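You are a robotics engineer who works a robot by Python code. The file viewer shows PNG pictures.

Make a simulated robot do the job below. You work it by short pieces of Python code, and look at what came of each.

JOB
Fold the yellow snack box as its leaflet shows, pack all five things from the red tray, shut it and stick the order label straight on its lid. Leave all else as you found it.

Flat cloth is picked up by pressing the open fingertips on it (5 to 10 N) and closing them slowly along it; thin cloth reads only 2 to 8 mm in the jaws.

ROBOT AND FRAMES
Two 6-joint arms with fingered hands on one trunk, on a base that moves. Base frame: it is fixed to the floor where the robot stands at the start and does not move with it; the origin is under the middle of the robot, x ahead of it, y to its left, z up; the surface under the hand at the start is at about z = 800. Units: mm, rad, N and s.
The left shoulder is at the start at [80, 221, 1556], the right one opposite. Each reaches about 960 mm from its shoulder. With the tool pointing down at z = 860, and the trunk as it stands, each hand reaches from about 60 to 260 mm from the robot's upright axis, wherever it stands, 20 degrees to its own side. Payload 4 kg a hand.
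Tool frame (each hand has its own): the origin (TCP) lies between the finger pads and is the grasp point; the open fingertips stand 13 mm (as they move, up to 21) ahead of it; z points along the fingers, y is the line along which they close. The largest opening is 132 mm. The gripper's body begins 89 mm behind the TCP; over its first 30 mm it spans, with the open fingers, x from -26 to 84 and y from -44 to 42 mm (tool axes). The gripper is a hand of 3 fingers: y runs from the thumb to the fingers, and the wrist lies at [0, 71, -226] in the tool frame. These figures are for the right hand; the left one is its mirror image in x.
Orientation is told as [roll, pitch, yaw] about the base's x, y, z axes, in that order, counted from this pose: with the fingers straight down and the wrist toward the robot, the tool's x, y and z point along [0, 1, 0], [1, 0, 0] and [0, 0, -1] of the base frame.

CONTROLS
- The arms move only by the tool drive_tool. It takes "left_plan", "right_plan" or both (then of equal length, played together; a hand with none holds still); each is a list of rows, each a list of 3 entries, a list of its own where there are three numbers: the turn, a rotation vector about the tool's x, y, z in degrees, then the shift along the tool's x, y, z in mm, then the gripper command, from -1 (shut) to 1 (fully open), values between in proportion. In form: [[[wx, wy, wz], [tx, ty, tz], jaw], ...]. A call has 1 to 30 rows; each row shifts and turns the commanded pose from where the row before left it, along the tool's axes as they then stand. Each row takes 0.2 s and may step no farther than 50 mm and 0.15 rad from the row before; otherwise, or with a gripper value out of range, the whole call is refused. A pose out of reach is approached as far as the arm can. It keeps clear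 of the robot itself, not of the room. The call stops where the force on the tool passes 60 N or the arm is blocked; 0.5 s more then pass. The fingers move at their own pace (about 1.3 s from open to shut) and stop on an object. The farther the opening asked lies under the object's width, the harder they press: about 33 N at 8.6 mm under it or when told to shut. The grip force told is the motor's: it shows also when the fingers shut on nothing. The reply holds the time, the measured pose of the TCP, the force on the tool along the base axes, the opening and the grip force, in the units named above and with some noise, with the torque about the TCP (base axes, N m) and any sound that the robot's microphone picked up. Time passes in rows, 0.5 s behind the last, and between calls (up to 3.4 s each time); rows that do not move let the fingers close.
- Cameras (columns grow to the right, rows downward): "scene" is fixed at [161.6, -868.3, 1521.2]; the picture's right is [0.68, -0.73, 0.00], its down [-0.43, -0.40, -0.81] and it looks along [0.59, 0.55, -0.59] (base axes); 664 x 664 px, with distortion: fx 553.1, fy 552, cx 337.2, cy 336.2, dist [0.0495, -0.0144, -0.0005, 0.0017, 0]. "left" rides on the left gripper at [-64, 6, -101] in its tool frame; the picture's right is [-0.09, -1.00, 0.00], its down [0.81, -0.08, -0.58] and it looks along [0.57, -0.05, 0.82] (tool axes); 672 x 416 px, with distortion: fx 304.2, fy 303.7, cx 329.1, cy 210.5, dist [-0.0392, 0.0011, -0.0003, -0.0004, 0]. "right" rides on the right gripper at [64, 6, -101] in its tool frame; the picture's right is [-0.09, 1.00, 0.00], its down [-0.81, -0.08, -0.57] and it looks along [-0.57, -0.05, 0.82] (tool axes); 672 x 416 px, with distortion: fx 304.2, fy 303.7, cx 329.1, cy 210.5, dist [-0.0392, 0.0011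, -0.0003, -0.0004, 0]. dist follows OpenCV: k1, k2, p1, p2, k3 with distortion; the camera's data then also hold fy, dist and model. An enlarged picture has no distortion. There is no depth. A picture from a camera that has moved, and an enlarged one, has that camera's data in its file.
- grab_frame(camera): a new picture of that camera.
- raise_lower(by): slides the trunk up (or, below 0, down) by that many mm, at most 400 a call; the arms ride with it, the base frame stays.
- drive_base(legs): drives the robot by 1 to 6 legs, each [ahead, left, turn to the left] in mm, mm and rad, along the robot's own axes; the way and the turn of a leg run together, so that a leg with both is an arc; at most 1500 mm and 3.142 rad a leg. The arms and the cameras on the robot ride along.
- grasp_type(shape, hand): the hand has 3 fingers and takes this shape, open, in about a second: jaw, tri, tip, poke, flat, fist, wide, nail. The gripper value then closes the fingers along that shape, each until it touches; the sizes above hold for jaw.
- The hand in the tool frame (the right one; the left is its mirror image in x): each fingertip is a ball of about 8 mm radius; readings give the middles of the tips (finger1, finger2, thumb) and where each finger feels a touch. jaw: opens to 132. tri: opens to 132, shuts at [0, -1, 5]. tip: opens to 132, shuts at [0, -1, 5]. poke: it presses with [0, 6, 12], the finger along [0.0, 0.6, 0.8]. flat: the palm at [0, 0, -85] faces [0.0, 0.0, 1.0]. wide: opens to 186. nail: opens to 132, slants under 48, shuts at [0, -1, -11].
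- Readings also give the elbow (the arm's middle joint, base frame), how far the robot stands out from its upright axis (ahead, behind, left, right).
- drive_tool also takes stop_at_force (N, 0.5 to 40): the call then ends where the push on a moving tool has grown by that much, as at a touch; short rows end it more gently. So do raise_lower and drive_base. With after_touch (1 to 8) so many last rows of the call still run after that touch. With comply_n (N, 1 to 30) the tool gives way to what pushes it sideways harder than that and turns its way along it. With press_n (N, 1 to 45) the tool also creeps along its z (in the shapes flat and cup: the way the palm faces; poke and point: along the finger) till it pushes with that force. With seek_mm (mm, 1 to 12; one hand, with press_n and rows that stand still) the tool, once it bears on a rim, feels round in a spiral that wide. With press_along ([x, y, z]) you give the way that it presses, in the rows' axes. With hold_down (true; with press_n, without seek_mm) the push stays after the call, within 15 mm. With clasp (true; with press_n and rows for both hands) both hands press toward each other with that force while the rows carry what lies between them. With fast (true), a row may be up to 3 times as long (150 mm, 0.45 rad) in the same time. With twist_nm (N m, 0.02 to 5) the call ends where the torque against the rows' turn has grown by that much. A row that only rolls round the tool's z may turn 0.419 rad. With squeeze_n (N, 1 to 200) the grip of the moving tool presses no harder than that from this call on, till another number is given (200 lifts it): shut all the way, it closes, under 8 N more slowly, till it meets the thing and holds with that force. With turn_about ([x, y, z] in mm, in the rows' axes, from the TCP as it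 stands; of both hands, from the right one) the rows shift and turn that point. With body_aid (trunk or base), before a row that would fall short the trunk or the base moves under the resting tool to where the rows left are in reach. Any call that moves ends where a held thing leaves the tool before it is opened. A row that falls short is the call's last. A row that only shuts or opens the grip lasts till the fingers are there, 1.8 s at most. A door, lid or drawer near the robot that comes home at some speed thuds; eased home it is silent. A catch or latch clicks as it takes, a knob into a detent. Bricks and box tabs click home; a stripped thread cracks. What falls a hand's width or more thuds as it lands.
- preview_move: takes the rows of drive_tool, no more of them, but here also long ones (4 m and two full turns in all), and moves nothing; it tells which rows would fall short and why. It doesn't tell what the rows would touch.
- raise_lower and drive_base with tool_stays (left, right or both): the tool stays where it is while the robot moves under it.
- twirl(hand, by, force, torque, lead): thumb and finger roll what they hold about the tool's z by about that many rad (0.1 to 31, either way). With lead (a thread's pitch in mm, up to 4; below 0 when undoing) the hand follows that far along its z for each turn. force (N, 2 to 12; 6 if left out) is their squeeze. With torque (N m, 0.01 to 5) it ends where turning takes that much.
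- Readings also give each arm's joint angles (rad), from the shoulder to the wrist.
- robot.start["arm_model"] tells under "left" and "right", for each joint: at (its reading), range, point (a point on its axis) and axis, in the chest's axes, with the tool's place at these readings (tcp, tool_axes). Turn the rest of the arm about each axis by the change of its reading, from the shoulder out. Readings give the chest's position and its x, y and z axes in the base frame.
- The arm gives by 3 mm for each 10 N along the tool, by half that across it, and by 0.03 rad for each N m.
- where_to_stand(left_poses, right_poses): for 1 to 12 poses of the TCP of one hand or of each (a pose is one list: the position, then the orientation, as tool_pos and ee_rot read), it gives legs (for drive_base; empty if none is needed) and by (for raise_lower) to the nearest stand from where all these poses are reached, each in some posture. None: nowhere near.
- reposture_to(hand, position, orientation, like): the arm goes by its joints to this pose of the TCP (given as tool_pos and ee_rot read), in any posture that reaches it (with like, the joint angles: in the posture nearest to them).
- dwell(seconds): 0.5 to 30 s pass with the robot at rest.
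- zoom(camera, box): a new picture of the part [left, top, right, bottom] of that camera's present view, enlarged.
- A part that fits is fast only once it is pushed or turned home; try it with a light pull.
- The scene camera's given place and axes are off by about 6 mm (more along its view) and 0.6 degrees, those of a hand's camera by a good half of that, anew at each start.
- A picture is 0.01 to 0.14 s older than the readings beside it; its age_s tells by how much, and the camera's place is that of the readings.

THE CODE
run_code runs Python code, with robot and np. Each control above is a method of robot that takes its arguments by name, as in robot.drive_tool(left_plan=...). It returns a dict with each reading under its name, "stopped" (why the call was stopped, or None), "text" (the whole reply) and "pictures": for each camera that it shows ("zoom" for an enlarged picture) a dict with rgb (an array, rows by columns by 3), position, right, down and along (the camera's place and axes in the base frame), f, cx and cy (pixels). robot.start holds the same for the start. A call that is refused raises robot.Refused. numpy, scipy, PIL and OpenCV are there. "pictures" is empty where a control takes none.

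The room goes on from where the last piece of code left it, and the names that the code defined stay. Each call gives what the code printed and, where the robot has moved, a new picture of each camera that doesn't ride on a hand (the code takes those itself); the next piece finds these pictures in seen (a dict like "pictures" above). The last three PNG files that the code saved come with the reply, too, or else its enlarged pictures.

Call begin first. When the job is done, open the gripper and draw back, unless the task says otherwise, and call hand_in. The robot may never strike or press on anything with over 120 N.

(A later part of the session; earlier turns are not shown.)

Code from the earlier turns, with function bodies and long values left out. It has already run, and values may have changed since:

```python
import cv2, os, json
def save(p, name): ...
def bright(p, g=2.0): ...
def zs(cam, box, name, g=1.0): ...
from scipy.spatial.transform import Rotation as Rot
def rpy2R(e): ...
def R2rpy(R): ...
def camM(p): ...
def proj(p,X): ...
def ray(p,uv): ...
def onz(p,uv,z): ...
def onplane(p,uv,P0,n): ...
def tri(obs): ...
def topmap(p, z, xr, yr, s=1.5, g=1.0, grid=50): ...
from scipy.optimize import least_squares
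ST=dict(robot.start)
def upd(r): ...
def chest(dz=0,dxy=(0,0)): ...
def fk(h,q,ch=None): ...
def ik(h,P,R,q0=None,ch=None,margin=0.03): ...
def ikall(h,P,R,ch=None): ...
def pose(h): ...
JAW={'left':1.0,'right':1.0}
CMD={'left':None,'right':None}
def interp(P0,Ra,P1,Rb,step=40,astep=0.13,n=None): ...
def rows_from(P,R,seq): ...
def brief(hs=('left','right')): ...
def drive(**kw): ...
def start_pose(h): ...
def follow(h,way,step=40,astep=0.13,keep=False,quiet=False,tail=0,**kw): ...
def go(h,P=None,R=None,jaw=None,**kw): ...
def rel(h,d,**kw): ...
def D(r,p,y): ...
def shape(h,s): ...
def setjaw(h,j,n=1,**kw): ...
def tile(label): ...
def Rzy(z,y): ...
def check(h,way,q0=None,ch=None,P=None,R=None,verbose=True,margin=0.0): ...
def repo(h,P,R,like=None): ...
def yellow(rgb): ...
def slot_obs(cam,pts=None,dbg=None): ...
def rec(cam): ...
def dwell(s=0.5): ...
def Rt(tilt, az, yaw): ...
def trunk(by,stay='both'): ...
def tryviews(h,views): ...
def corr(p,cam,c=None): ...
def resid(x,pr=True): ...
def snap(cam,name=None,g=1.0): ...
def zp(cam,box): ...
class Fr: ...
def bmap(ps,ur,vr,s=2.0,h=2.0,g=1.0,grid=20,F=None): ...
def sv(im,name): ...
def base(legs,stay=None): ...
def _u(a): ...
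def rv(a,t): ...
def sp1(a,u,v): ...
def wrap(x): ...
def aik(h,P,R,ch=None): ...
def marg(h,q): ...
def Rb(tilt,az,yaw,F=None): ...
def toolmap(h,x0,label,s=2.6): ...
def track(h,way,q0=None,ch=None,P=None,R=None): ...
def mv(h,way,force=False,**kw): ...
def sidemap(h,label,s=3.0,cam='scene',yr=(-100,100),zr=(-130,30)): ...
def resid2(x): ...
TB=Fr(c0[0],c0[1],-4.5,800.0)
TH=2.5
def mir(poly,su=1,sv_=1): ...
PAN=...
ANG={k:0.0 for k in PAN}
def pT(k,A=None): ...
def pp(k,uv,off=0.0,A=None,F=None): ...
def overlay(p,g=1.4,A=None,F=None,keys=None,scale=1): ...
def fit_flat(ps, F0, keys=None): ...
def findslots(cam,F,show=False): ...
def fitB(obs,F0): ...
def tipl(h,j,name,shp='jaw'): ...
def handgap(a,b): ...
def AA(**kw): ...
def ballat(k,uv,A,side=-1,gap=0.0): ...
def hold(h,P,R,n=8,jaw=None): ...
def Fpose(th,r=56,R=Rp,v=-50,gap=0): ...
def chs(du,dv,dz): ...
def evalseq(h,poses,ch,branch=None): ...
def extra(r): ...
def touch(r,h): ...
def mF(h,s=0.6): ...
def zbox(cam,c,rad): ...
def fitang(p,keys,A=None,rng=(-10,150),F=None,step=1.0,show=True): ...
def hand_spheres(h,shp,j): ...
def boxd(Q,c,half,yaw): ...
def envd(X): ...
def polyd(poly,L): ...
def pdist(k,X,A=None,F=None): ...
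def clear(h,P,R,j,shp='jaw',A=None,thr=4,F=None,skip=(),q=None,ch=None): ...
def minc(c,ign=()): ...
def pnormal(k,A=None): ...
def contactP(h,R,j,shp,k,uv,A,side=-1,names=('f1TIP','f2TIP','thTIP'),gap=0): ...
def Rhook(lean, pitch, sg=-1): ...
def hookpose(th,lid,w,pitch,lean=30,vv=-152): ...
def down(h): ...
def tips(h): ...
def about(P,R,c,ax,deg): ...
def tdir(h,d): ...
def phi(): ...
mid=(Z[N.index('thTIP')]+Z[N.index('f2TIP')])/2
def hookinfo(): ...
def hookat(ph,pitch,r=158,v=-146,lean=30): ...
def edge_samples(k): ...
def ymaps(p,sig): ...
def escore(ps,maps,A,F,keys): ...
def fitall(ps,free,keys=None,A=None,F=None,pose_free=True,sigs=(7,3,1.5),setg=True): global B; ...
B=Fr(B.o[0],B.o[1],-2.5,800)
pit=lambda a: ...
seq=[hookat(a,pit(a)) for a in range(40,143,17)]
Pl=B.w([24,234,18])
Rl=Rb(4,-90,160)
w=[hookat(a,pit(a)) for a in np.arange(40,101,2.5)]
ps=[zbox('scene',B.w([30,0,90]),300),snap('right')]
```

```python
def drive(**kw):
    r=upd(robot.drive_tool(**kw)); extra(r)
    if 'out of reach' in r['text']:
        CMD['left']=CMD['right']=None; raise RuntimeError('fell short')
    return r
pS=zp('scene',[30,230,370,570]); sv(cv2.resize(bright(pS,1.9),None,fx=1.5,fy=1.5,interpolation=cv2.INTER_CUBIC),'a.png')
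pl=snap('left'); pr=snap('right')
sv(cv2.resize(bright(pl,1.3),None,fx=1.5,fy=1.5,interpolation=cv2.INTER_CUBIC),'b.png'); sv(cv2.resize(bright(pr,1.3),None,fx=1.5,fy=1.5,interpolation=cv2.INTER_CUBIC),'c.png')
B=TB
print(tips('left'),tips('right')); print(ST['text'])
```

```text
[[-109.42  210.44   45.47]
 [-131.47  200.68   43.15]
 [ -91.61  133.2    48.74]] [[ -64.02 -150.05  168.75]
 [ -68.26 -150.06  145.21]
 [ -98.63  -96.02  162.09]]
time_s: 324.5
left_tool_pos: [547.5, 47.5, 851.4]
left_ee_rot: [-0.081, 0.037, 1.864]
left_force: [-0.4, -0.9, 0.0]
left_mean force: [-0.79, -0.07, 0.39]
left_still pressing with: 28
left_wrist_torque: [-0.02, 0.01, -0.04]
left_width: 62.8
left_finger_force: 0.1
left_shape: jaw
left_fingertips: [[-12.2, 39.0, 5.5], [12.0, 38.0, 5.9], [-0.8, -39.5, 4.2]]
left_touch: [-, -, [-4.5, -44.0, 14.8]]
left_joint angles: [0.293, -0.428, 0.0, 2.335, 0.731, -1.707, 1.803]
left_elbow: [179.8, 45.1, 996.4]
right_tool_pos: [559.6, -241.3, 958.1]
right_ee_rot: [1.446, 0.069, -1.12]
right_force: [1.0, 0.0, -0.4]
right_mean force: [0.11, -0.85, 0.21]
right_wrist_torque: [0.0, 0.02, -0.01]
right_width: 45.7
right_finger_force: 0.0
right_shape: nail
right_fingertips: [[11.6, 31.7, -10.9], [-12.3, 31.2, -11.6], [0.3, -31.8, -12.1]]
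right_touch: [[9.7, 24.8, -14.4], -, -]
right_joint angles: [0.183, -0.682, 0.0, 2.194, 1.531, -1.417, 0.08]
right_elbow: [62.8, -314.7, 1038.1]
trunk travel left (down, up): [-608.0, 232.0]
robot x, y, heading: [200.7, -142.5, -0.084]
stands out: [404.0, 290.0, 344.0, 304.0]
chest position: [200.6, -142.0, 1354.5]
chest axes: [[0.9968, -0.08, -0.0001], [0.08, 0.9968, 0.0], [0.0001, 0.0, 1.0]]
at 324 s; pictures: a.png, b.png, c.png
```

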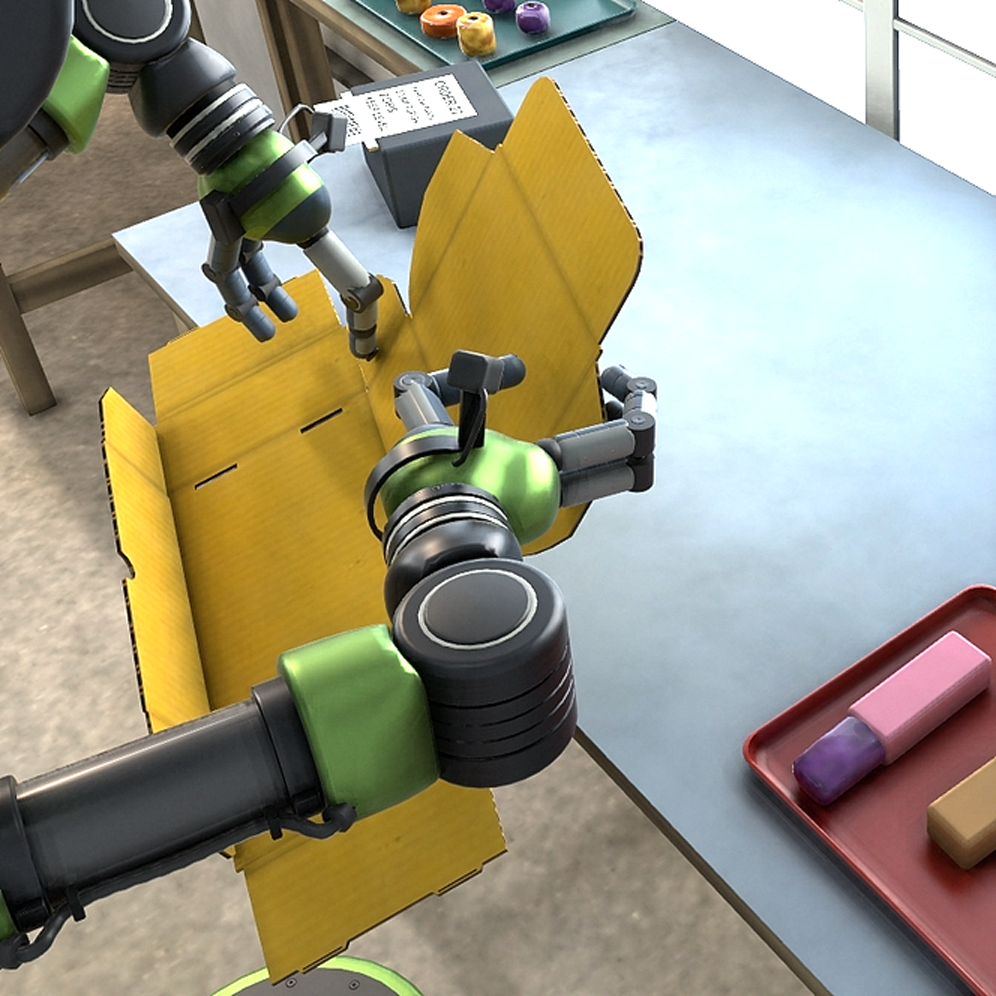

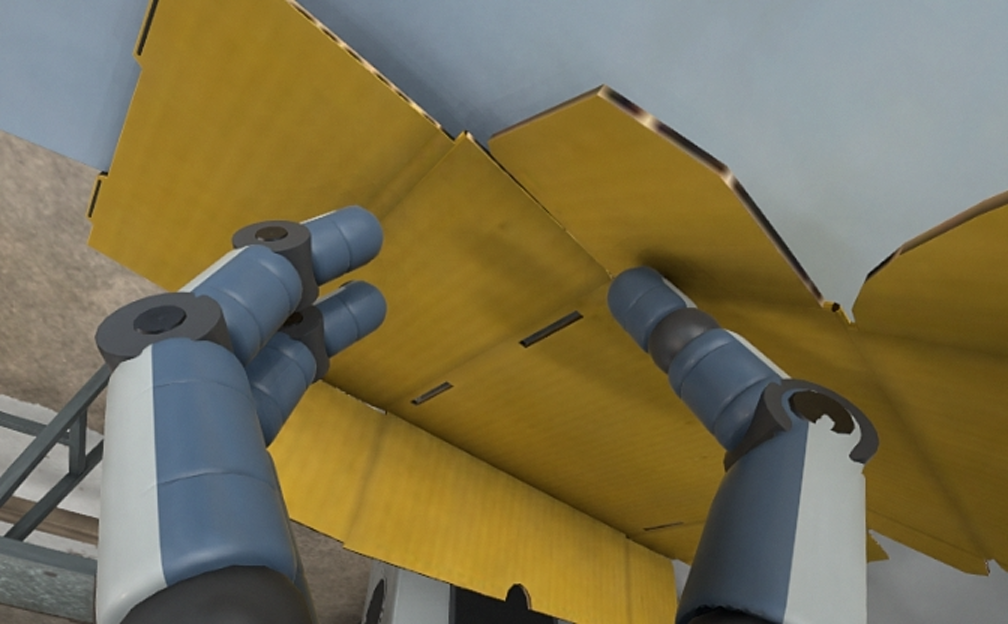

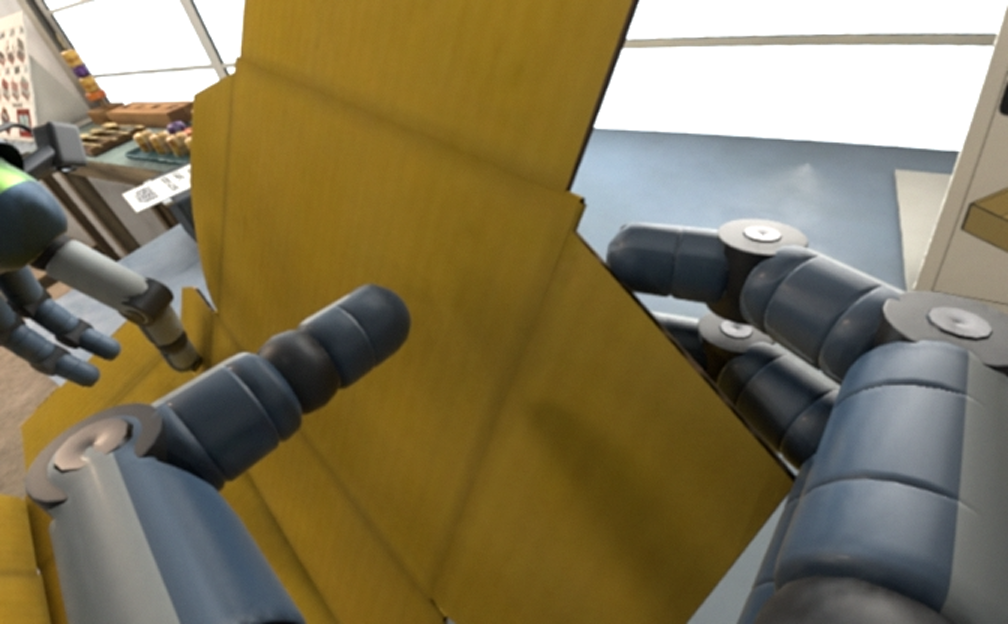

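```python
class Fr6(Fr):
    def __init__(s,o,R): s.o=np.array(o,float); s.R=R; s.yaw=np.degrees(np.arctan2(R[1,0],R[0,0]))
def fitpts(obs,free,x0=None,A=None,six=True,F=None,pose_free=True):
    A=dict(A or ANG); F=F or B
    def un(x):
        A2=dict(A); A2.update({k:float(v) for k,v in zip(free,x[6:])})
        if not pose_free: return A2,F
        return A2,(Fr6(x[:3],Rot.from_euler('xyz',x[3:6],degrees=True).as_matrix()) if six else Fr(x[0],x[1],x[5],800))
    def f(x):
        A2,F2=un(x); r=[]
        for p,sc,k,uv,px in obs:
            v=ray(p,(np.array(px)+0.5)/sc-0.5)[0]; d=pp(k,uv,TH/2,A2,F2)[0]-p['position']; r+=list(d-v*(d@v))
        return np.r_[r,(x[6:]-[A[k] for k in free])*0.01]
    x=np.r_[x0 if x0 is not None else [*F.o,0,0,F.yaw],[A[k] for k in free]]
    so=least_squares(f,x,loss='soft_l1',f_scale=1.5); A2,F2=un(so.x)
    print('pose',so.x[:6],{k:round(A2[k],1) for k in free},'res',np.linalg.norm(so.fun[:3*len(obs)].reshape(-1,3),axis=1).round(1)); return A2,F2
obs=[(pS,1.5,'IR',(-68.5,-265),(273,982)),(pS,1.5,'IR',(68.5,-265),(507,851)),(pS,1.5,'IL',(-68.5,265),(149,355)),(pS,1.5,'IL',(68.5,265),(317,271)),
(pS,1.5,'base',(-39.3,110),(216,476)),(pS,1.5,'base',(39.3,110),(321,421)),(pS,1.5,'lid',(291,105.5),(499,146)),(pS,1.5,'lid',(291,-105.5),(600,349)),(pS,1.5,'wL',(262,167.5),(458,131)),(pS,1.5,'F',(-136,0),(133,570)),
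(pl,1.5,'base',(39.3,110),(551,329)),(pl,1.5,'base',(-39.3,110),(432,393)),(pl,1.5,'base',(-39.3,-110),(663,526)),(pl,1.5,'SL',(76,188.5),(465,134)),(pl,1.5,'IL',(-68.5,265),(88,244)),(pl,1.5,'eKL',(128.5,183.5),(600,92)),(pl,1.5,'eKL',(141,158.5),(728,172)),(pl,1.5,'F',(-136,0),(517,587)),
(pr,1.5,'lid',(291,-105.5),(582,200)),(pr,1.5,'lid',(291,105.5),(238,60)),(pr,1.5,'wR',(262,-167.5),(793,478))]
A6,F6=fitpts(obs,['F','K','lid','wR','wL','eKL','SL','SR'],x0=[470,-110,780,10,-20,-20],A=AA(K=42,lid=2,wR=4,F=89))
print('in table frame',TB.b(F6.o),Rot.from_matrix(TB.R.T@F6.R).as_euler('xyz',degrees=True))
for k in('base','K','lid','tuck','wR','wL','eKR','eKL','SL','IL','IR','F'): print(k,TB.b(pp(k,PAN[k][3],0,A6,F6)).round(0).tolist())
def com(A,F):
    m=0;c=np.zeros(3)
    for k in PAN:
        M=cv2.moments(np.array(PAN[k][3],np.float32)); a=abs(M['m00']); c+=a*pp(k,(M['m10']/M['m00'],M['m01']/M['m00']),0,A,F)[0]; m+=a
    return c/m
print('com',TB.b(com(A6,F6)))
print(clear('left',*pose('left'),-0.05,A=A6,F=F6,thr=12)); print(clear('right',*pose('right'),0,'nail',A=A6,F=F6,thr=15))
sv(overlay(pS,1.8,A=A6,F=F6,scale=1.5),'a.png')
```

```text
pose [443.41 -77.6  782.97   5.43 -17.02 -23.09] {'F': 87.1, 'K': 38.0, 'lid': 5.0, 'wR': 1.1, 'wL': 0.1, 'eKL': 0.4, 'SL': -0.2, 'SR': -0.5} res [2.4 0.1 0.6 1.8 0.6 0.6 1.1 0.3 0.2 1.4 0.5 0.6 0.8 0.4 0.8 0.3 1.5 2.  0.6 0.3 0. ]
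in table frame [-201.03   36.83  -17.03] [  5.43 -17.02 -18.59]
base [[-303.0, -51.0, -48.0], [-167.0, -97.0, -4.0], [-100.0, 125.0, 17.0], [-235.0, 171.0, -27.0]]
K [[-166.0, -94.0, -4.0], [-129.0, -111.0, 54.0], [-63.0, 105.0, 75.0], [-100.0, 122.0, 16.0]]
lid [[-127.0, -104.0, 55.0], [-61.0, -135.0, 180.0], [1.0, 66.0, 199.0], [-65.0, 97.0, 74.0]]
tuck [[-59.0, -131.0, 180.0], [-42.0, -140.0, 218.0], [-33.0, -137.0, 232.0], [-26.0, -124.0, 240.0], [20.0, 27.0, 254.0], [21.0, 42.0, 249.0], [17.0, 52.0, 236.0], [-1.0, 61.0, 198.0]]
wR [[-125.0, -104.0, 57.0], [-128.0, -113.0, 58.0], [-129.0, -125.0, 61.0], [-128.0, -137.0, 68.0], [-126.0, -149.0, 77.0], [-122.0, -163.0, 90.0], [-117.0, -176.0, 105.0], [-93.0, -188.0, 150.0], [-64.0, -134.0, 174.0]]
wL [[-64.0, 97.0, 76.0], [-61.0, 106.0, 78.0], [-55.0, 115.0, 84.0], [-48.0, 123.0, 92.0], [-40.0, 130.0, 103.0], [-30.0, 137.0, 118.0], [-18.0, 142.0, 135.0], [5.0, 131.0, 179.0], [-3.0, 67.0, 193.0]]
eKR [[-165.0, -95.0, -2.0], [-185.0, -158.0, -8.0], [-183.0, -162.0, -5.0], [-159.0, -174.0, 33.0], [-145.0, -153.0, 46.0], [-130.0, -111.0, 52.0]]
eKL [[-99.0, 121.0, 18.0], [-80.0, 185.0, 25.0], [-77.0, 187.0, 28.0], [-52.0, 176.0, 67.0], [-53.0, 149.0, 75.0], [-64.0, 106.0, 73.0]]
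SL [[-236.0, 171.0, -28.0], [-215.0, 240.0, -21.0], [-78.0, 193.0, 23.0], [-99.0, 125.0, 17.0]]
IL [[-210.0, 244.0, -20.0], [-186.0, 310.0, -12.0], [-171.0, 305.0, -8.0], [-169.0, 307.0, -7.0], [-149.0, 301.0, -0.0], [-148.0, 297.0, 0.0], [-101.0, 281.0, 15.0], [-98.0, 284.0, 16.0], [-78.0, 277.0, 23.0], [-77.0, 273.0, 23.0], [-62.0, 268.0, 28.0], [-79.0, 200.0, 23.0]]
IR [[-323.0, -126.0, -55.0], [-340.0, -195.0, -61.0], [-325.0, -200.0, -56.0], [-324.0, -203.0, -56.0], [-304.0, -210.0, -50.0], [-302.0, -208.0, -49.0], [-255.0, -223.0, -33.0], [-254.0, -227.0, -33.0], [-234.0, -234.0, -27.0], [-231.0, -231.0, -26.0], [-216.0, -236.0, -21.0], [-193.0, -170.0, -13.0]]
F [[-302.0, -48.0, -48.0], [-328.0, -47.0, 19.0], [-298.0, 51.0, 28.0], [-293.0, 55.0, 21.0], [-291.0, 61.0, 19.0], [-290.0, 67.0, 22.0], [-291.0, 72.0, 30.0], [-262.0, 169.0, 39.0], [-236.0, 168.0, -28.0]]
com [-155.18   17.21   42.08]
{'K:thd': 11.7, 'K:thTIP': 11.5, 'eKL:thd': 5.7, 'eKL:thTIP': 4.4}
{'lid:f1d': 11.0, 'lid:f1TIP': 7.6, 'lid:f2TIP': 14.5, 'tuck:f1TIP': 13.8, 'wR:f1p': 14.6, 'wR:f1m': 10.7, 'wR:f1d': 0.6, 'wR:f1TIP': -1.5, 'wR:f2p': -1.5, 'wR:f2m': 1.5, 'wR:f2d': 6.6, 'wR:f2TIP': 5.6}
at 324 s; pictures: a.png
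```

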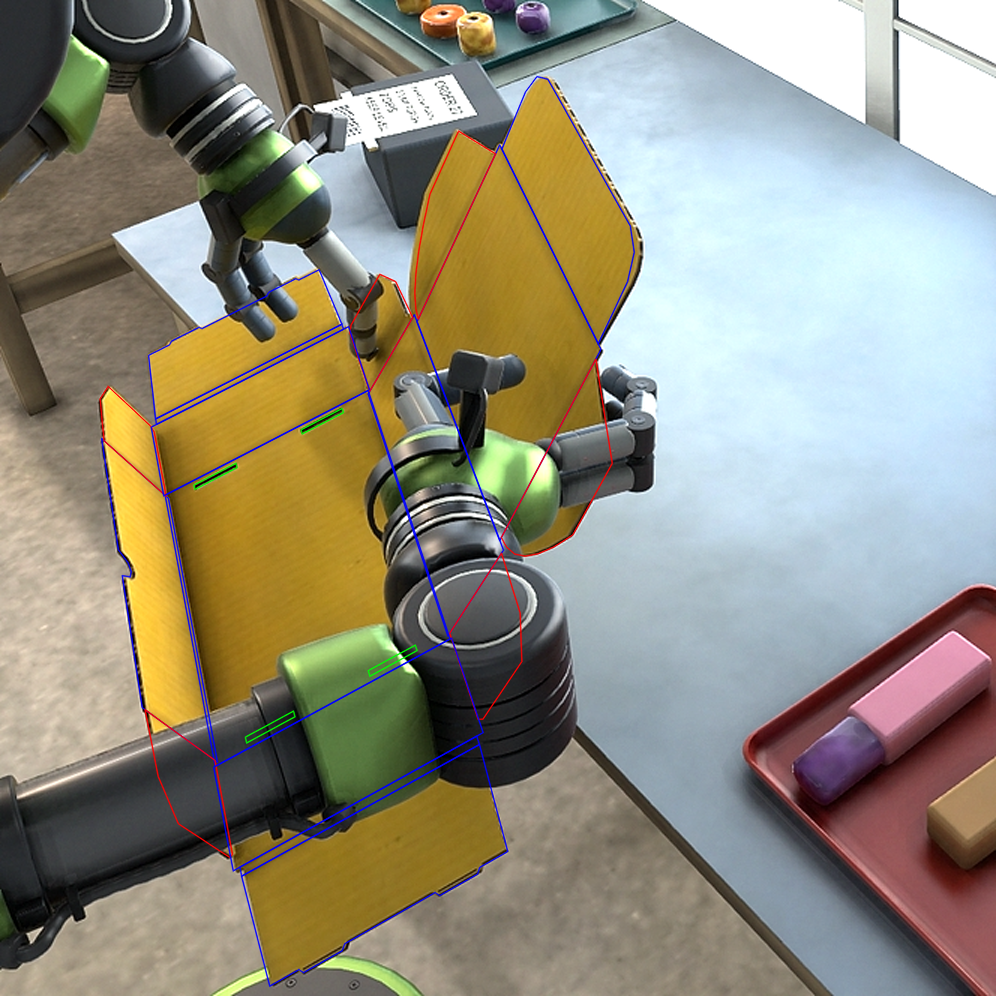

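```python
E0=TB.w([-148,0,0]); ev=TB.R[:,1]
def tilted(d):
    o,R=about(F6.o,F6.R,E0,ev,d); return Fr6(o,R)
Ff=tilted(17.8); print('flat pose',TB.b(Ff.o),Rot.from_matrix(TB.R.T@Ff.R).as_euler('xyz',degrees=True),'com',TB.b(com(A6,Ff)))
print('hinge',TB.b(pp('SL',[(76,116.5),(76,188.5),(-76,116.5)],0,A6,Ff)))
PL0,RL0=pose('left'); ft=np.array(ST['left_fingertips']); cth=PL0+RL0@ft[2]
RL1=rv(ev,np.radians(9))@RL0
z=(ft@RL1.T)[:,2]; roll=np.arctan2(z[2]-min(z[:2]),78); RL1=rv(TB.R[:,0],roll)@RL1
PL1=TB.w([-101,135,11.5])-RL1@ft[2]
print('final tips',TB.b(PL1+ft@RL1.T))
n=20
seqL=interp(PL0,RL0,PL1,RL1,n=n)
PR0,RR0=pose('right'); seqR=[about(PR0,RR0,E0,ev,18.5*min(1,(k+1)/16)) for k in range(n)]
for k in(1,4,8,12,16,19):
    d=0
    while d<17.8 and minc(clear('left',*seqL[k],-0.05,A=A6,F=tilted(d),thr=10,skip=('table',)))[0]<3*(1-k/19): d+=0.5
    print(k,d,minc(clear('left',*seqL[k],-0.05,A=A6,F=tilted(d),thr=10,skip=('table',))),clear('right',*seqR[k],0,'nail',A=A6,F=tilted(d),thr=3))
rowsL=rows_from(PL0,RL0,[(a,b,JAW['left']) for a,b in seqL]); rowsR=rows_from(PR0,RR0,[(a,b,JAW['right']) for a,b in seqR])
print(JAW); print(robot.preview_move(left_plan=rowsL,right_plan=rowsR)['text'])
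```

```text
flat pose [-203.69   36.83   -0.  ] [ -0.16  -0.1  -17.74] com [-141.98   17.21   42.26]
hinge [[ -95.81  124.63    1.05]
 [ -73.86  193.2     0.63]
 [-240.57  170.95    0.79]]
final tips [[-119.1   212.24   11.5 ]
 [-141.24  202.47   12.6 ]
 [-101.    135.     11.5 ]]
1 0 (3.1, 'eKL:thTIP') {'wR:f2p': -2.5}
4 1.5 (2.7, 'eKL:thTIP') {'wR:f2p': -3.1}
8 3.5 (1.8, 'eKL:thTIP') {'wR:f2p': -4.6}
12 6.5 (1.3, 'eKL:thTIP') {'lid:thd': 1.8, 'lid:thTIP': -1.6, 'wR:f2p': -5.7}
16 10.5 (0.8, 'SL:thTIP') {'lid:thTIP': -0.1, 'wR:f2p': -5.3}
19 16.0 (0.0, 'SL:thTIP') {'wR:f2p': -2.6}
{'left': -0.04999999999999999, 'right': -0.3}
every row is in reach
left fingertips at the last pose, as now bent (base frame): [[540.0, 90.0, 814.0], [517.0, 83.0, 815.0], [551.0, 11.0, 813.0]]
right fingertips at the last pose, as now bent (base frame): [[614.0, -277.0, 936.0], [603.0, -276.0, 915.0], [583.0, -220.0, 940.0]]
at 324 s; pictures: scene
```

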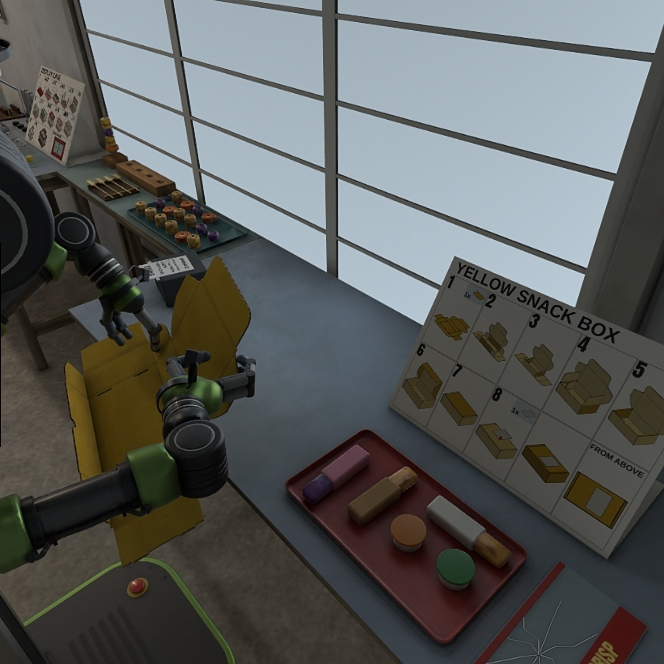

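```python
seqR=[about(PR0,RR0,E0,ev,np.interp(k,[0,4,8,12,16,19],[0.6,3.2,6,9.3,13.5,18])) for k in range(n)]
rowsR=rows_from(PR0,RR0,[(a,b,JAW['right']) for a,b in seqR])
r=drive(left_plan=rowsL,right_plan=rowsR); CMD['left']=CMD['right']=None; print(r['stopped'])
print(tips('left'),touch(r,'left'),touch(r,'right')); brief()
r=setjaw('left',JAW['left'],n=8,press_n=12,hold_down=True,press_along=down('left')); print(tips('left'),touch(r,'left')); brief(['left'])
pS=zp('scene',[30,230,370,570]); sv(overlay(pS,1.8,A=A6,F=Ff,scale=1.5),'a.png')
```

```text
None
[[-117.96  212.49   13.07]
 [-140.13  202.79   14.14]
 [-100.12  135.18   13.03]] left_touch: [-, -, [-4.9, -43.9, 14.3]] 
  L [539.9  50.1 818.3] [  3.6  -1.5 106.7] F [-0.5 -0.2  0. ] w 62.3 g 0.0 q [ 0.27 -0.37  0.    2.21  0.69 -1.76  1.86]
  R [ 605.8 -245.3  928.8] [ 67.4  12.8 -66.5] F [0.1 0.4 0.5] w 45.7 g 0.0 q [ 0.13 -0.52  0.    2.16  1.41 -1.4   0.53]
[[-117.9   212.16   11.68]
 [-139.45  202.6    13.4 ]
 [ -99.7   134.83   13.13]] left_touch: [[-15.8, 40.6, 15.2], -, [-5.8, -42.3, 14.3]]
  L [540.4  49.8 818. ] [  3.3  -0.9 106.5] F [-2.9  2.8 12.8] w 61.7 g 0.0 q [ 0.27 -0.37  0.    2.2   0.7  -1.76  1.85]
at 332 s; pictures: scene, a.png
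```

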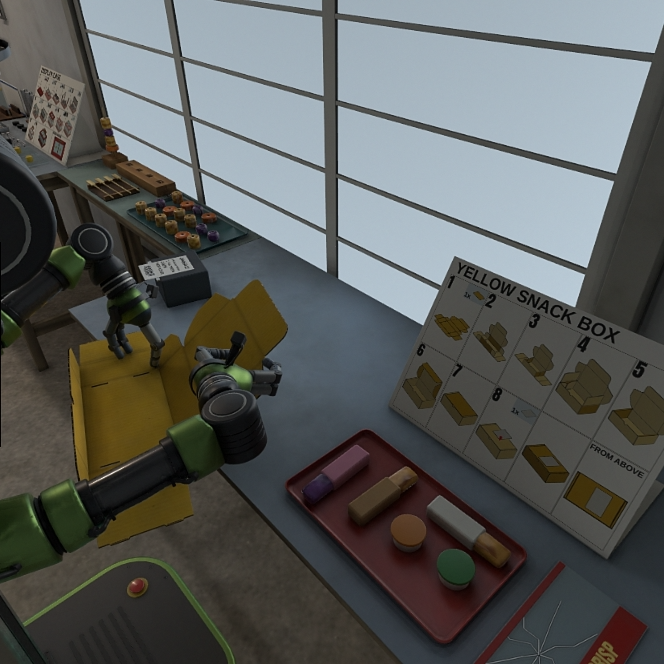

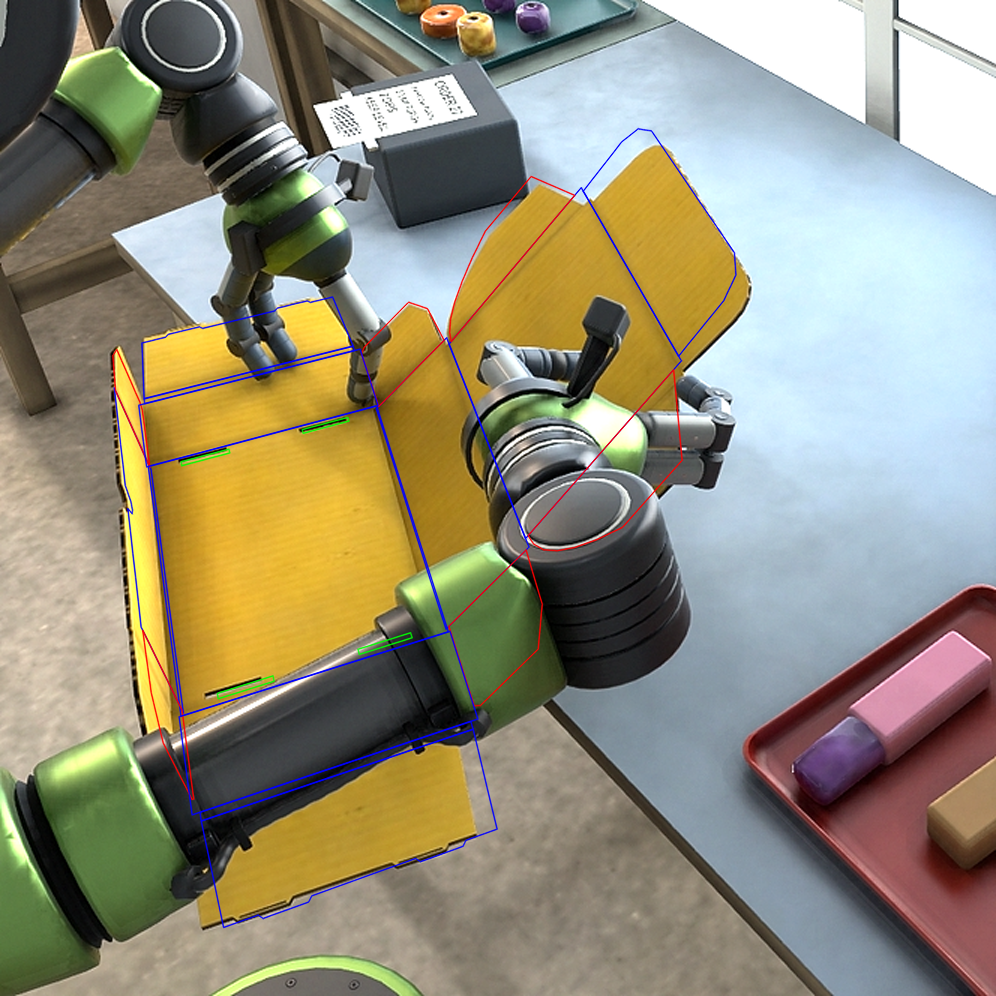

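```python
B=Fr(Ff.o[0],Ff.o[1],Ff.yaw-1,800); ANG.update({k:0.0 for k in ANG}); ANG.update(F=87,K=37,lid=1,wR=2)
ps=[pS,snap('right'),snap('left')]
fitall(ps,['K','lid','wR','tuck','SR'],sigs=(5,2.5,1.5))
base([[-170,20,0]],stay='both'); brief(); print(TB.b(pose('left')[0]),touch(ST,'left'))
r=setjaw('left',JAW['left'],n=6,press_n=12,hold_down=True,press_along=down('left')); print(touch(r,'left')); brief(['left'])
ps=[zp('scene',[30,230,370,570]),snap('right'),snap('left')]
fitall(ps,['K','lid','wR','tuck','SR'],sigs=(5,2.5,1.5))
sv(overlay(ps[0],1.8,scale=1.4),'a.png'); sv(overlay(ps[1],1.2),'b.png')
print(clear('right',*pose('right'),0,'nail',thr=15))
```

```text
fit Fr(437.9,-73.6,-23.64) [-206.85   40.34] {'K': 39.2, 'lid': 0.2, 'wR': 1.2, 'tuck': -1.1, 'SR': -0.4} score 430
base [31.9, -108.6, -0.077] chest [30.5, -110.3, 1354.8] None
  L [540.5  49.  818. ] [  3.4  -0.7 106.6] F [-4.7  0.1 12.3] w 62.5 g 0.0 q [ 0.11  0.07  0.    1.78  0.68 -1.68  1.99]
  R [ 602.4 -244.9  929.9] [ 67.4  12.7 -66.6] F [0. 1. 0.] w 45.7 g 0.1 q [ 0.12 -0.05  0.    1.79  1.4  -1.42  0.62]
[-114.16  170.66   18.  ] left_touch: [[-16.4, 41.5, 15.3], -, [-4.8, -42.6, 13.9]]
left_touch: [[-16.8, 38.8, 14.4], -, [-4.8, -43.8, 14.0]]
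  L [540.8  49.1 817.9] [  3.4  -0.7 106.5] F [-3.7  1.1 12.6] w 61.6 g 0.0 q [ 0.12  0.07  0.    1.78  0.68 -1.68  1.98]
fit Fr(437.1,-72.1,-24.32) [-207.72   41.84] {'K': 39.2, 'lid': -1.2, 'wR': -0.2, 'tuck': 3.1, 'SR': -0.8} score 409
{'lid:f1d': 5.6, 'lid:f1TIP': 2.3, 'lid:f2d': 10.9, 'lid:f2TIP': 7.5, 'tuck:f1d': 10.5, 'tuck:f1TIP': 7.3, 'wR:f1d': 4.8, 'wR:f1TIP': 2.8, 'wR:f2p': 2.0, 'wR:f2m': 2.4, 'wR:f2d': 0.1, 'wR:f2TIP': -0.8}
at 337 s; pictures: scene, a.png, b.png
```

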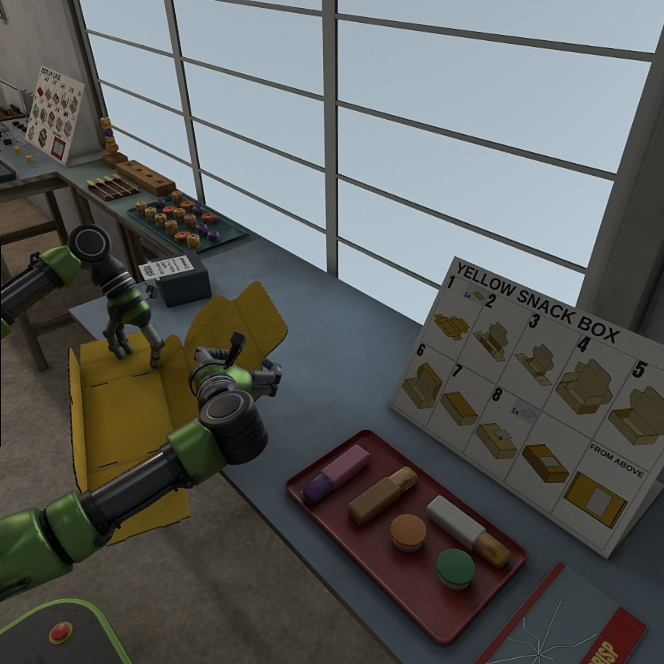

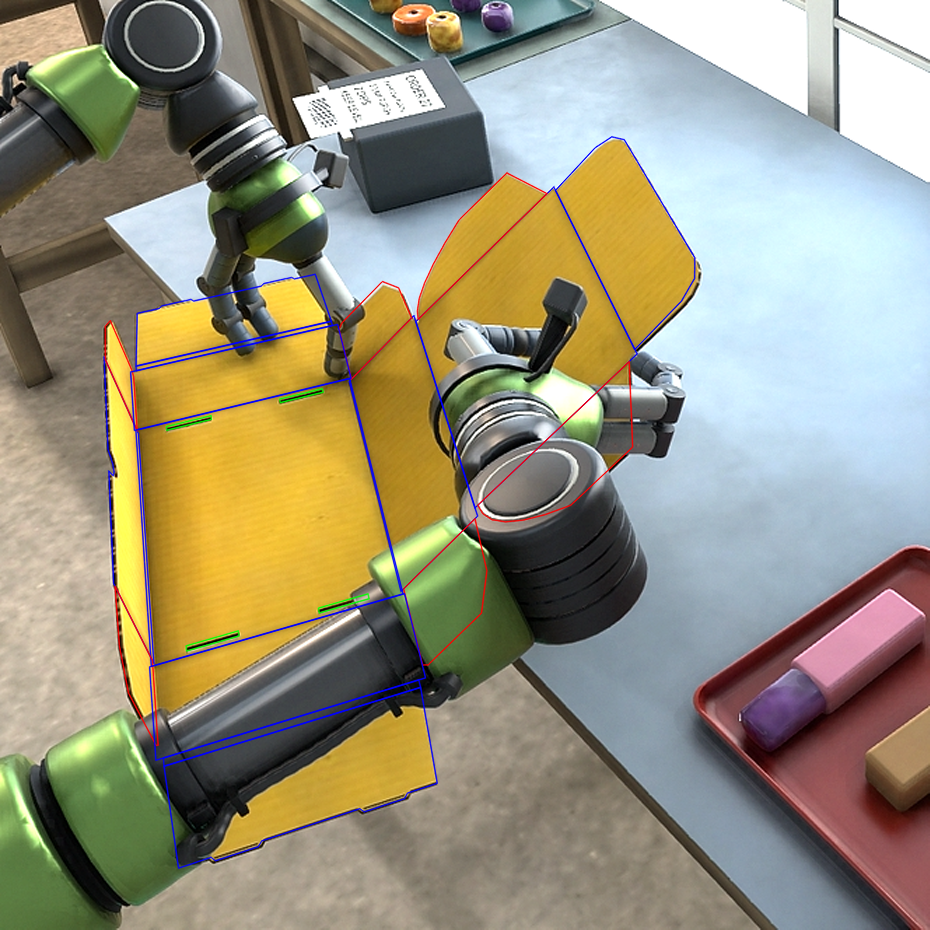

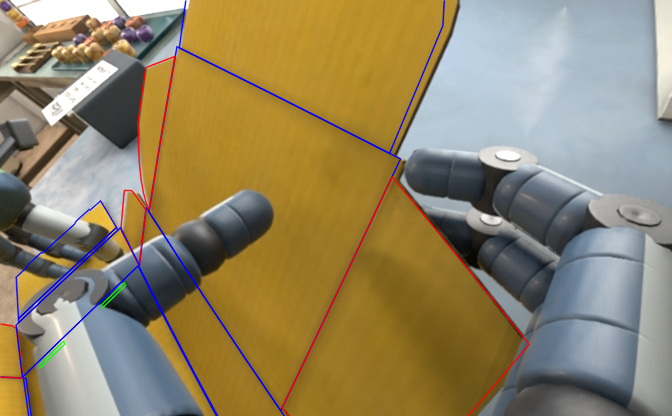

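```python
SHP={'left':'jaw','right':'nail'}
def shape(h,s):
    r=upd(robot.grasp_type(shape=s,hand=h)); extra(r); JAW[h]=1.0; SHP[h]=s; return r
def sweep(h,way,ign=(),thr=8,A=None,skip=(),P=None,R=None):
    if P is None: P,R=start_pose(h)
    j=JAW[h]; worst={}; q=np.array(ST[h+'_joint angles']); o='left' if h=='right' else 'right'; hg=(999,)
    for w in way:
        P1=P if w[0] is None else np.array(w[0],float); R1=R if len(w)<2 or w[1] is None else w[1]; j1=w[2] if len(w)>2 and w[2] is not None else j
        it=interp(P,R,P1,R1,10,0.07)
        for k,(a,b) in enumerate(it):
            s_=aik(h,a,b); q=min(s_,key=lambda x:np.abs(x-q).max()) if s_ else q; jj=j+(j1-j)*(k+1)/len(it)
            for key,v in clear(h,a,b,jj,SHP[h],A,thr,skip=skip,q=q).items():
                if not any(s in key for s in ign): worst[key]=min(worst.get(key,99),v)
            me=(a,b,jj,SHP[h]); ot=(*pose(o),JAW[o],SHP[o]); hg=min(hg,handgap(me,ot) if h=='left' else handgap(ot,me))
        P,R,j=P1,R1,j1
    return worst,hg
def preview(h,way):
    P,R=start_pose(h); seq=[]; Pc,Rc=P,R
    for w in way:
        P1=Pc if w[0] is None else np.array(w[0],float); R1=Rc if len(w)<2 or w[1] is None else w[1]
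        seq+=[(a,b,JAW[h]) for a,b in interp(Pc,Rc,P1,R1,60,0.3)]; Pc,Rc=P1,R1
    if len(seq)>30: seq=[seq[int(round(i))] for i in np.linspace(0,len(seq)-1,30)]
    t=robot.preview_move(**{h+'_plan':rows_from(P,R,seq)})['text']
    return 'ok' if t.startswith('every row is in reach') else t
def safe(h,way,ign=(),lim=1.0,A=None,skip=(),**kw):
    w,hg=sweep(h,way,ign,A=A,skip=skip); pv=preview(h,way)
    if (w and min(w.values())<lim) or hg[0]<8 or pv!='ok': raise RuntimeError('not safe: %s %s %s'%(w,hg,pv))
    return mv(h,way,**kw)
P,R=pose('right'); d=B.R@np.array([np.cos(.68),0,np.sin(.68)]); nl=pnormal('lid')
w=[(P+d*8-nl*5-B.R[:,1]*8,R),(P+d*14-nl*5-B.R[:,1]*50,R),(P+d*14+nl*60-B.R[:,1]*70,R)]
print(sweep('right',w))
Rq=Rb(22,0,-90-4.5); S,N=hand_spheres('right','jaw',0.7); Z=S[:,:3]@Rq.T; print(B.R.T@Z[N.index('f1TIP')],B.R.T@Z[N.index('thTIP')])
```

```text
({'lid:f1TIP': 7.0, 'wR:f1TIP': 7.9, 'wR:f2p': 6.6, 'wR:f2m': 7.9, 'wR:f2d': 2.5, 'wR:f2TIP': 1.6}, (np.float64(209.2), 'body', 'thm'))
[  8.33 -64.46  -2.03] [ 6.21 64.51 -1.81]
at 337 s; pictures: none, as the robot has not moved
```

```python
mv('right',w,step=10,quiet=True)
safe('right',[(B.w([60,-200,210]),Rb(35,0,-90))],quiet=True)
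shape('right','jaw'); setjaw('right',0.7)
Rq=Rb(22,0,-90-3.7); Z=S[:,:3]@Rq.T; mid=(Z[N.index('f1TIP')]+Z[N.index('thTIP')])/2
Pq=B.w([-75-10-10,-25,13])-mid
safe('right',[(B.w([-115,-60,170]),Rq),(Pq+B.R@np.array([-12,0,90]),None),(Pq+B.R@np.array([-8,0,0]),None),(Pq,None)],step=20)
ps=[zp('scene',[30,230,370,570]),snap('right'),snap('left')]
fitall(ps,['K','lid','wR','tuck','F'],sigs=(4,2,1.5))
sv(overlay(ps[0],1.8,scale=1.2),'a.png'); sv(overlay(ps[1],1.2),'b.png'); print(tips('right'),tips('left'))
```

```text
Traceback (most recent call last):
  File "code57", line 3, in <module>
    safe('right',[(B.w([60,-200,210]),Rb(35,0,-90))],quiet=True)
    ~~~~^^^^^^^^^^^^^^^^^^^^^^^^^^^^^^^^^^^^^^^^^^^^^^^^^^^^^^^^
  File "code56", line 28, in safe
    if (w and min(w.values())<lim) or hg[0]<8 or pv!='ok': raise RuntimeError('not safe: %s %s %s'%(w,hg,pv))
                                                           ^^^^^^^^^^^^^^^^^^^^^^^^^^^^^^^^^^^^^^^^^^^^^^^^^^
RuntimeError: not safe: {} (np.float64(256.6), 'clamp', 'thm') right hand would fall short: row 3, 4 (row 3: joint 3 at its end (1 is at the shoulder); short by 13.0 mm and 0.087 rad; the last pose is in reach with the trunk moved by 100.0 mm; with body_aid the robot looks for a place from which the rows are in reach)
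right fingertips at the last pose, as now bent (base frame): [[399.0, -309.0, 1027.0], [381.0, -301.0, 1013.0], [415.0, -247.0, 1020.0]]
at 341 s; pictures: scene
```

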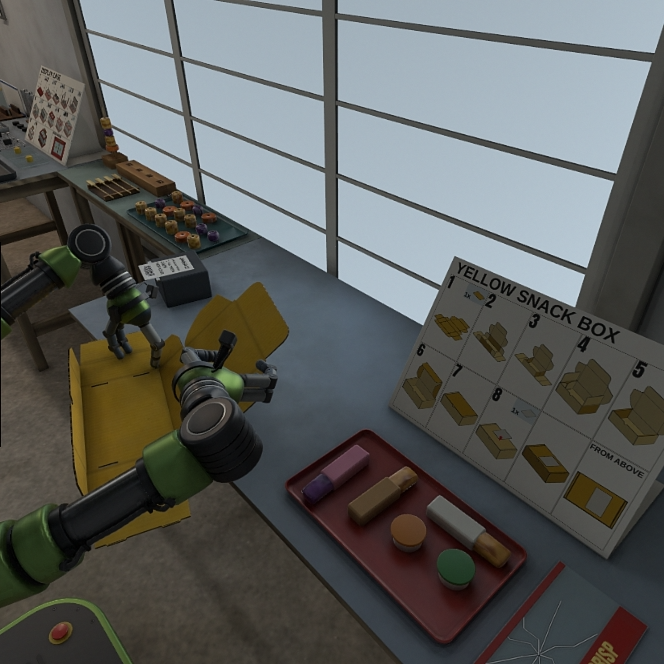

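```python
trunk(120); brief(['left'])
r=setjaw('left',JAW['left'],n=6,press_n=12,hold_down=True,press_along=down('left')); print(touch(r,'left')); brief(['left'])
safe('right',[(B.w([60,-200,200]),Rb(35,0,-90))],quiet=True)
shape('right','jaw'); setjaw('right',0.7)
Rq=Rb(22,0,-90-3.7); Z=S[:,:3]@Rq.T; mid=(Z[N.index('f1TIP')]+Z[N.index('thTIP')])/2
Pq=B.w([-75-10-10,-25,13])-mid
safe('right',[(B.w([-105,-60,125]),Rq),(Pq+B.R@np.array([-12,0,90]),None),(Pq+B.R@np.array([-8,0,0]),None),(Pq,None)],step=20)
ps=[zp('scene',[30,230,370,570]),snap('right'),snap('left')]
fitall(ps,['K','lid','wR','tuck','F'],sigs=(4,2,1.5))
sv(overlay(ps[0],1.8,scale=1.2),'a.png'); sv(overlay(ps[1],1.2),'b.png'); print(tips('right'),tips('left'))
```

```text
chest [31.4, -110.7, 1475.9]
  L [541.1  48.7 816.9] [  3.5  -0.9 106.6] F [-3.3  2.2 13.3] w 62.7 g 0.0 q [ 0.11  0.08  0.    1.43  0.68 -1.4   1.77]
left_touch: [[-15.9, 40.5, 15.2], -, [-4.6, -45.2, 14.4]]
  L [540.   48.7 818.9] [  3.5  -0.9 106.6] F [-2.9  1.2 11.2] w 62.6 g 0.0 q [ 0.11  0.08  0.    1.43  0.68 -1.4   1.77]
Traceback (most recent call last):
  File "code58", line 8, in <module>
    safe('right',[(B.w([-105,-60,125]),Rq),(Pq+B.R@np.array([-12,0,90]),None),(Pq+B.R@np.array([-8,0,0]),None),(Pq,None)],step=20)
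    ~~~~^^^^^^^^^^^^^^^^^^^^^^^^^^^^^^^^^^^^^^^^^^^^^^^^^^^^^^^^^^^^^^^^^^^^^^^^^^^^^^^^^^^^^^^^^^^^^^^^^^^^^^^^^^^^^^^^^^^^^^^^^^
  File "code56", line 28, in safe
    if (w and min(w.values())<lim) or hg[0]<8 or pv!='ok': raise RuntimeError('not safe: %s %s %s'%(w,hg,pv))
                                                           ^^^^^^^^^^^^^^^^^^^^^^^^^^^^^^^^^^^^^^^^^^^^^^^^^^
RuntimeError: not safe: {} (np.float64(132.5), 'clamp', 'thTIP') right hand would fall short: row 4, 5, 6, 7, 8 (row 4: joint 6 at its end (1 is at the shoulder); short by 21.0 mm and 0.017 rad; another posture of the arm reaches the last pose; with body_aid the robot looks for a place from which the rows are in reach)
right fingertips at the last pose, as now bent (base frame): [[316.0, -115.0, 811.0], [296.0, -104.0, 803.0], [364.0, 2.0, 811.0]]
at 349 s; pictures: scene
```

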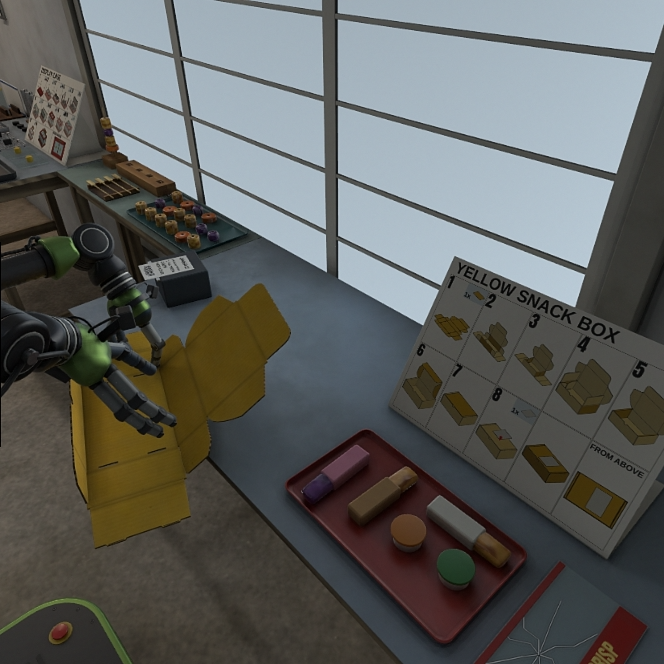

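```python
Rq=TB.R@Rt(22,0,-93.7); Z=S[:,:3]@Rq.T; zf1=Z[N.index('f1TIP')]
Pq=B.w([-75-10-10,-75,13])-zf1
print(TB.b(Pq))
safe('right',[(Pq+TB.R@np.array([0,0,115]),Rq),(Pq+TB.R@np.array([-8,0,0]),None),(Pq,None)],step=20)
ps=[zp('scene',[30,230,370,570]),snap('right'),snap('left')]
fitall(ps,['K','lid','wR','tuck','F'],sigs=(4,2,1.5))
sv(overlay(ps[0],1.8,scale=1.2),'a.png'); sv(overlay(ps[1],1.2),'b.png'); print(tips('right'),tips('left'))
```

```text
[-331.69   67.86   14.69]
  R [316.3 -35.4 815. ] [ 21.8   1.3 -97.9] F [-1.1  0.2  0.5] w 111.7 g 0.1 q [-1.15 -0.28  0.    1.72 -0.05 -0.64  2.67]
fit Fr(437.1,-72.9,-24.54) [-207.66   41.03] {'K': 37.4, 'lid': -0.7, 'wR': -0.8, 'tuck': 1.9, 'F': 88.4} score 385
[[ -94.01  -73.03   13.23]
 [-116.51  -79.98    4.79]
 [-142.7    46.56   13.32]] [[ 27.01 190.81  13.7 ]
 [  8.97 173.78  14.49]
 [ 70.17 122.1   13.75]]
at 354 s; pictures: scene, a.png, b.png
```

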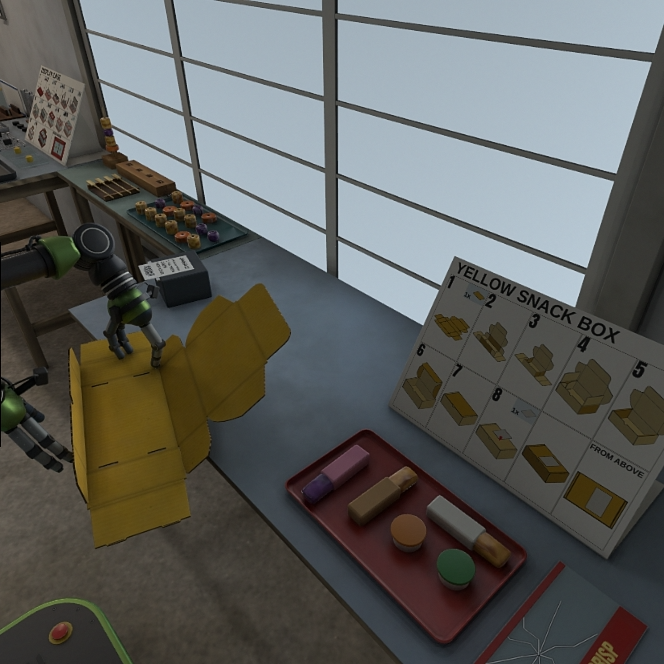

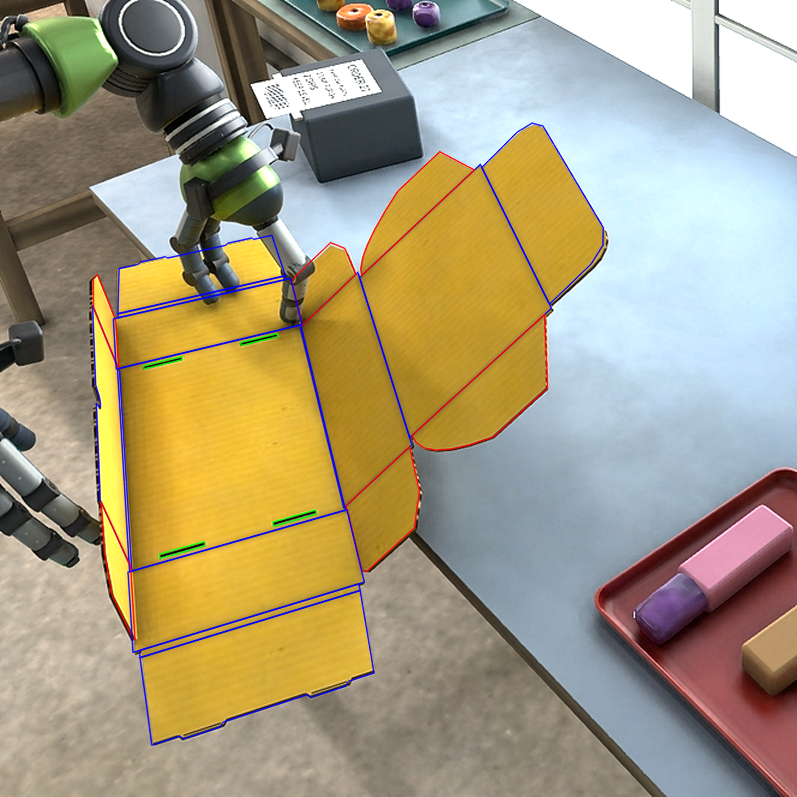

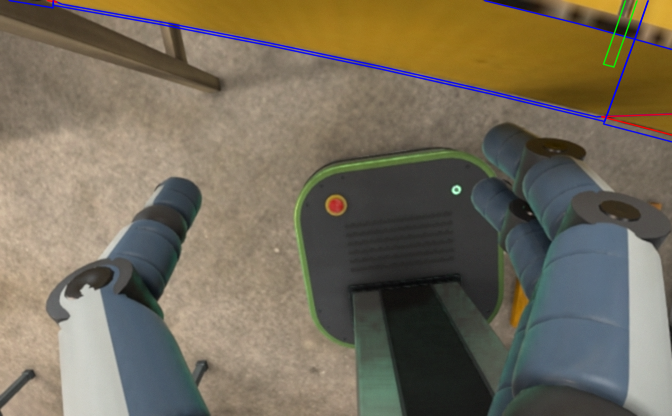

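```python
rel('right',[0,0,7],quiet=True)
r=setjaw('left',JAW['left'],n=8,press_n=4,hold_down=True,press_along=down('left')); print(touch(r,'left')); brief(['left'])
piv=B.w([58,138,0]); c=B.w([-84.5,-73,20])
w=[(about(c,np.eye(3),piv,[0,0,1],a)[0]-zf1,Rq) for a in np.arange(0,20.1,2.5)]
print(preview('right',w))
mv('right',w,step=5,tail=2); print(touch(ST,'right'),touch(ST,'left'))
o=about(B.o,np.eye(3),piv,[0,0,1],19)[0]; B=Fr(o[0],o[1],B.yaw+19,800)
ps=[zp('scene',[30,230,370,570]),snap('right'),snap('left')]
fitall(ps,['K','lid'],sigs=(12,6,3,1.5))
sv(overlay(ps[0],1.8,scale=1.2),'a.png'); print(TB.b(com(ANG,B)))
```

```text
left_touch: [-, -, [-5.4, -44.6, 13.3]]
  L [540.2  49.  819.2] [  3.5  -1.1 106.6] F [-1.5 -0.3  2.2] w 63.3 g 0.0 q [ 0.11  0.08  0.    1.43  0.68 -1.4   1.78]
ok
  R [ 384.2 -106.7  822.6] [ 21.8   1.4 -97.9] F [-1.7  1.   0.9] w 110.5 g 0.0 q [-0.78 -0.31  0.    1.77  0.36 -0.71  2.09]
right_touch: [-, -, [5.4, -70.5, 10.5]] left_touch: [-, -, [-4.6, -44.2, 13.9]]
fit Fr(472.8,-108.6,-3.32) [-169.32    8.19] {'K': 33.6, 'lid': 2.0} score 355
[-100.8    9.6   37.6]
at 363 s; pictures: scene, a.png
```

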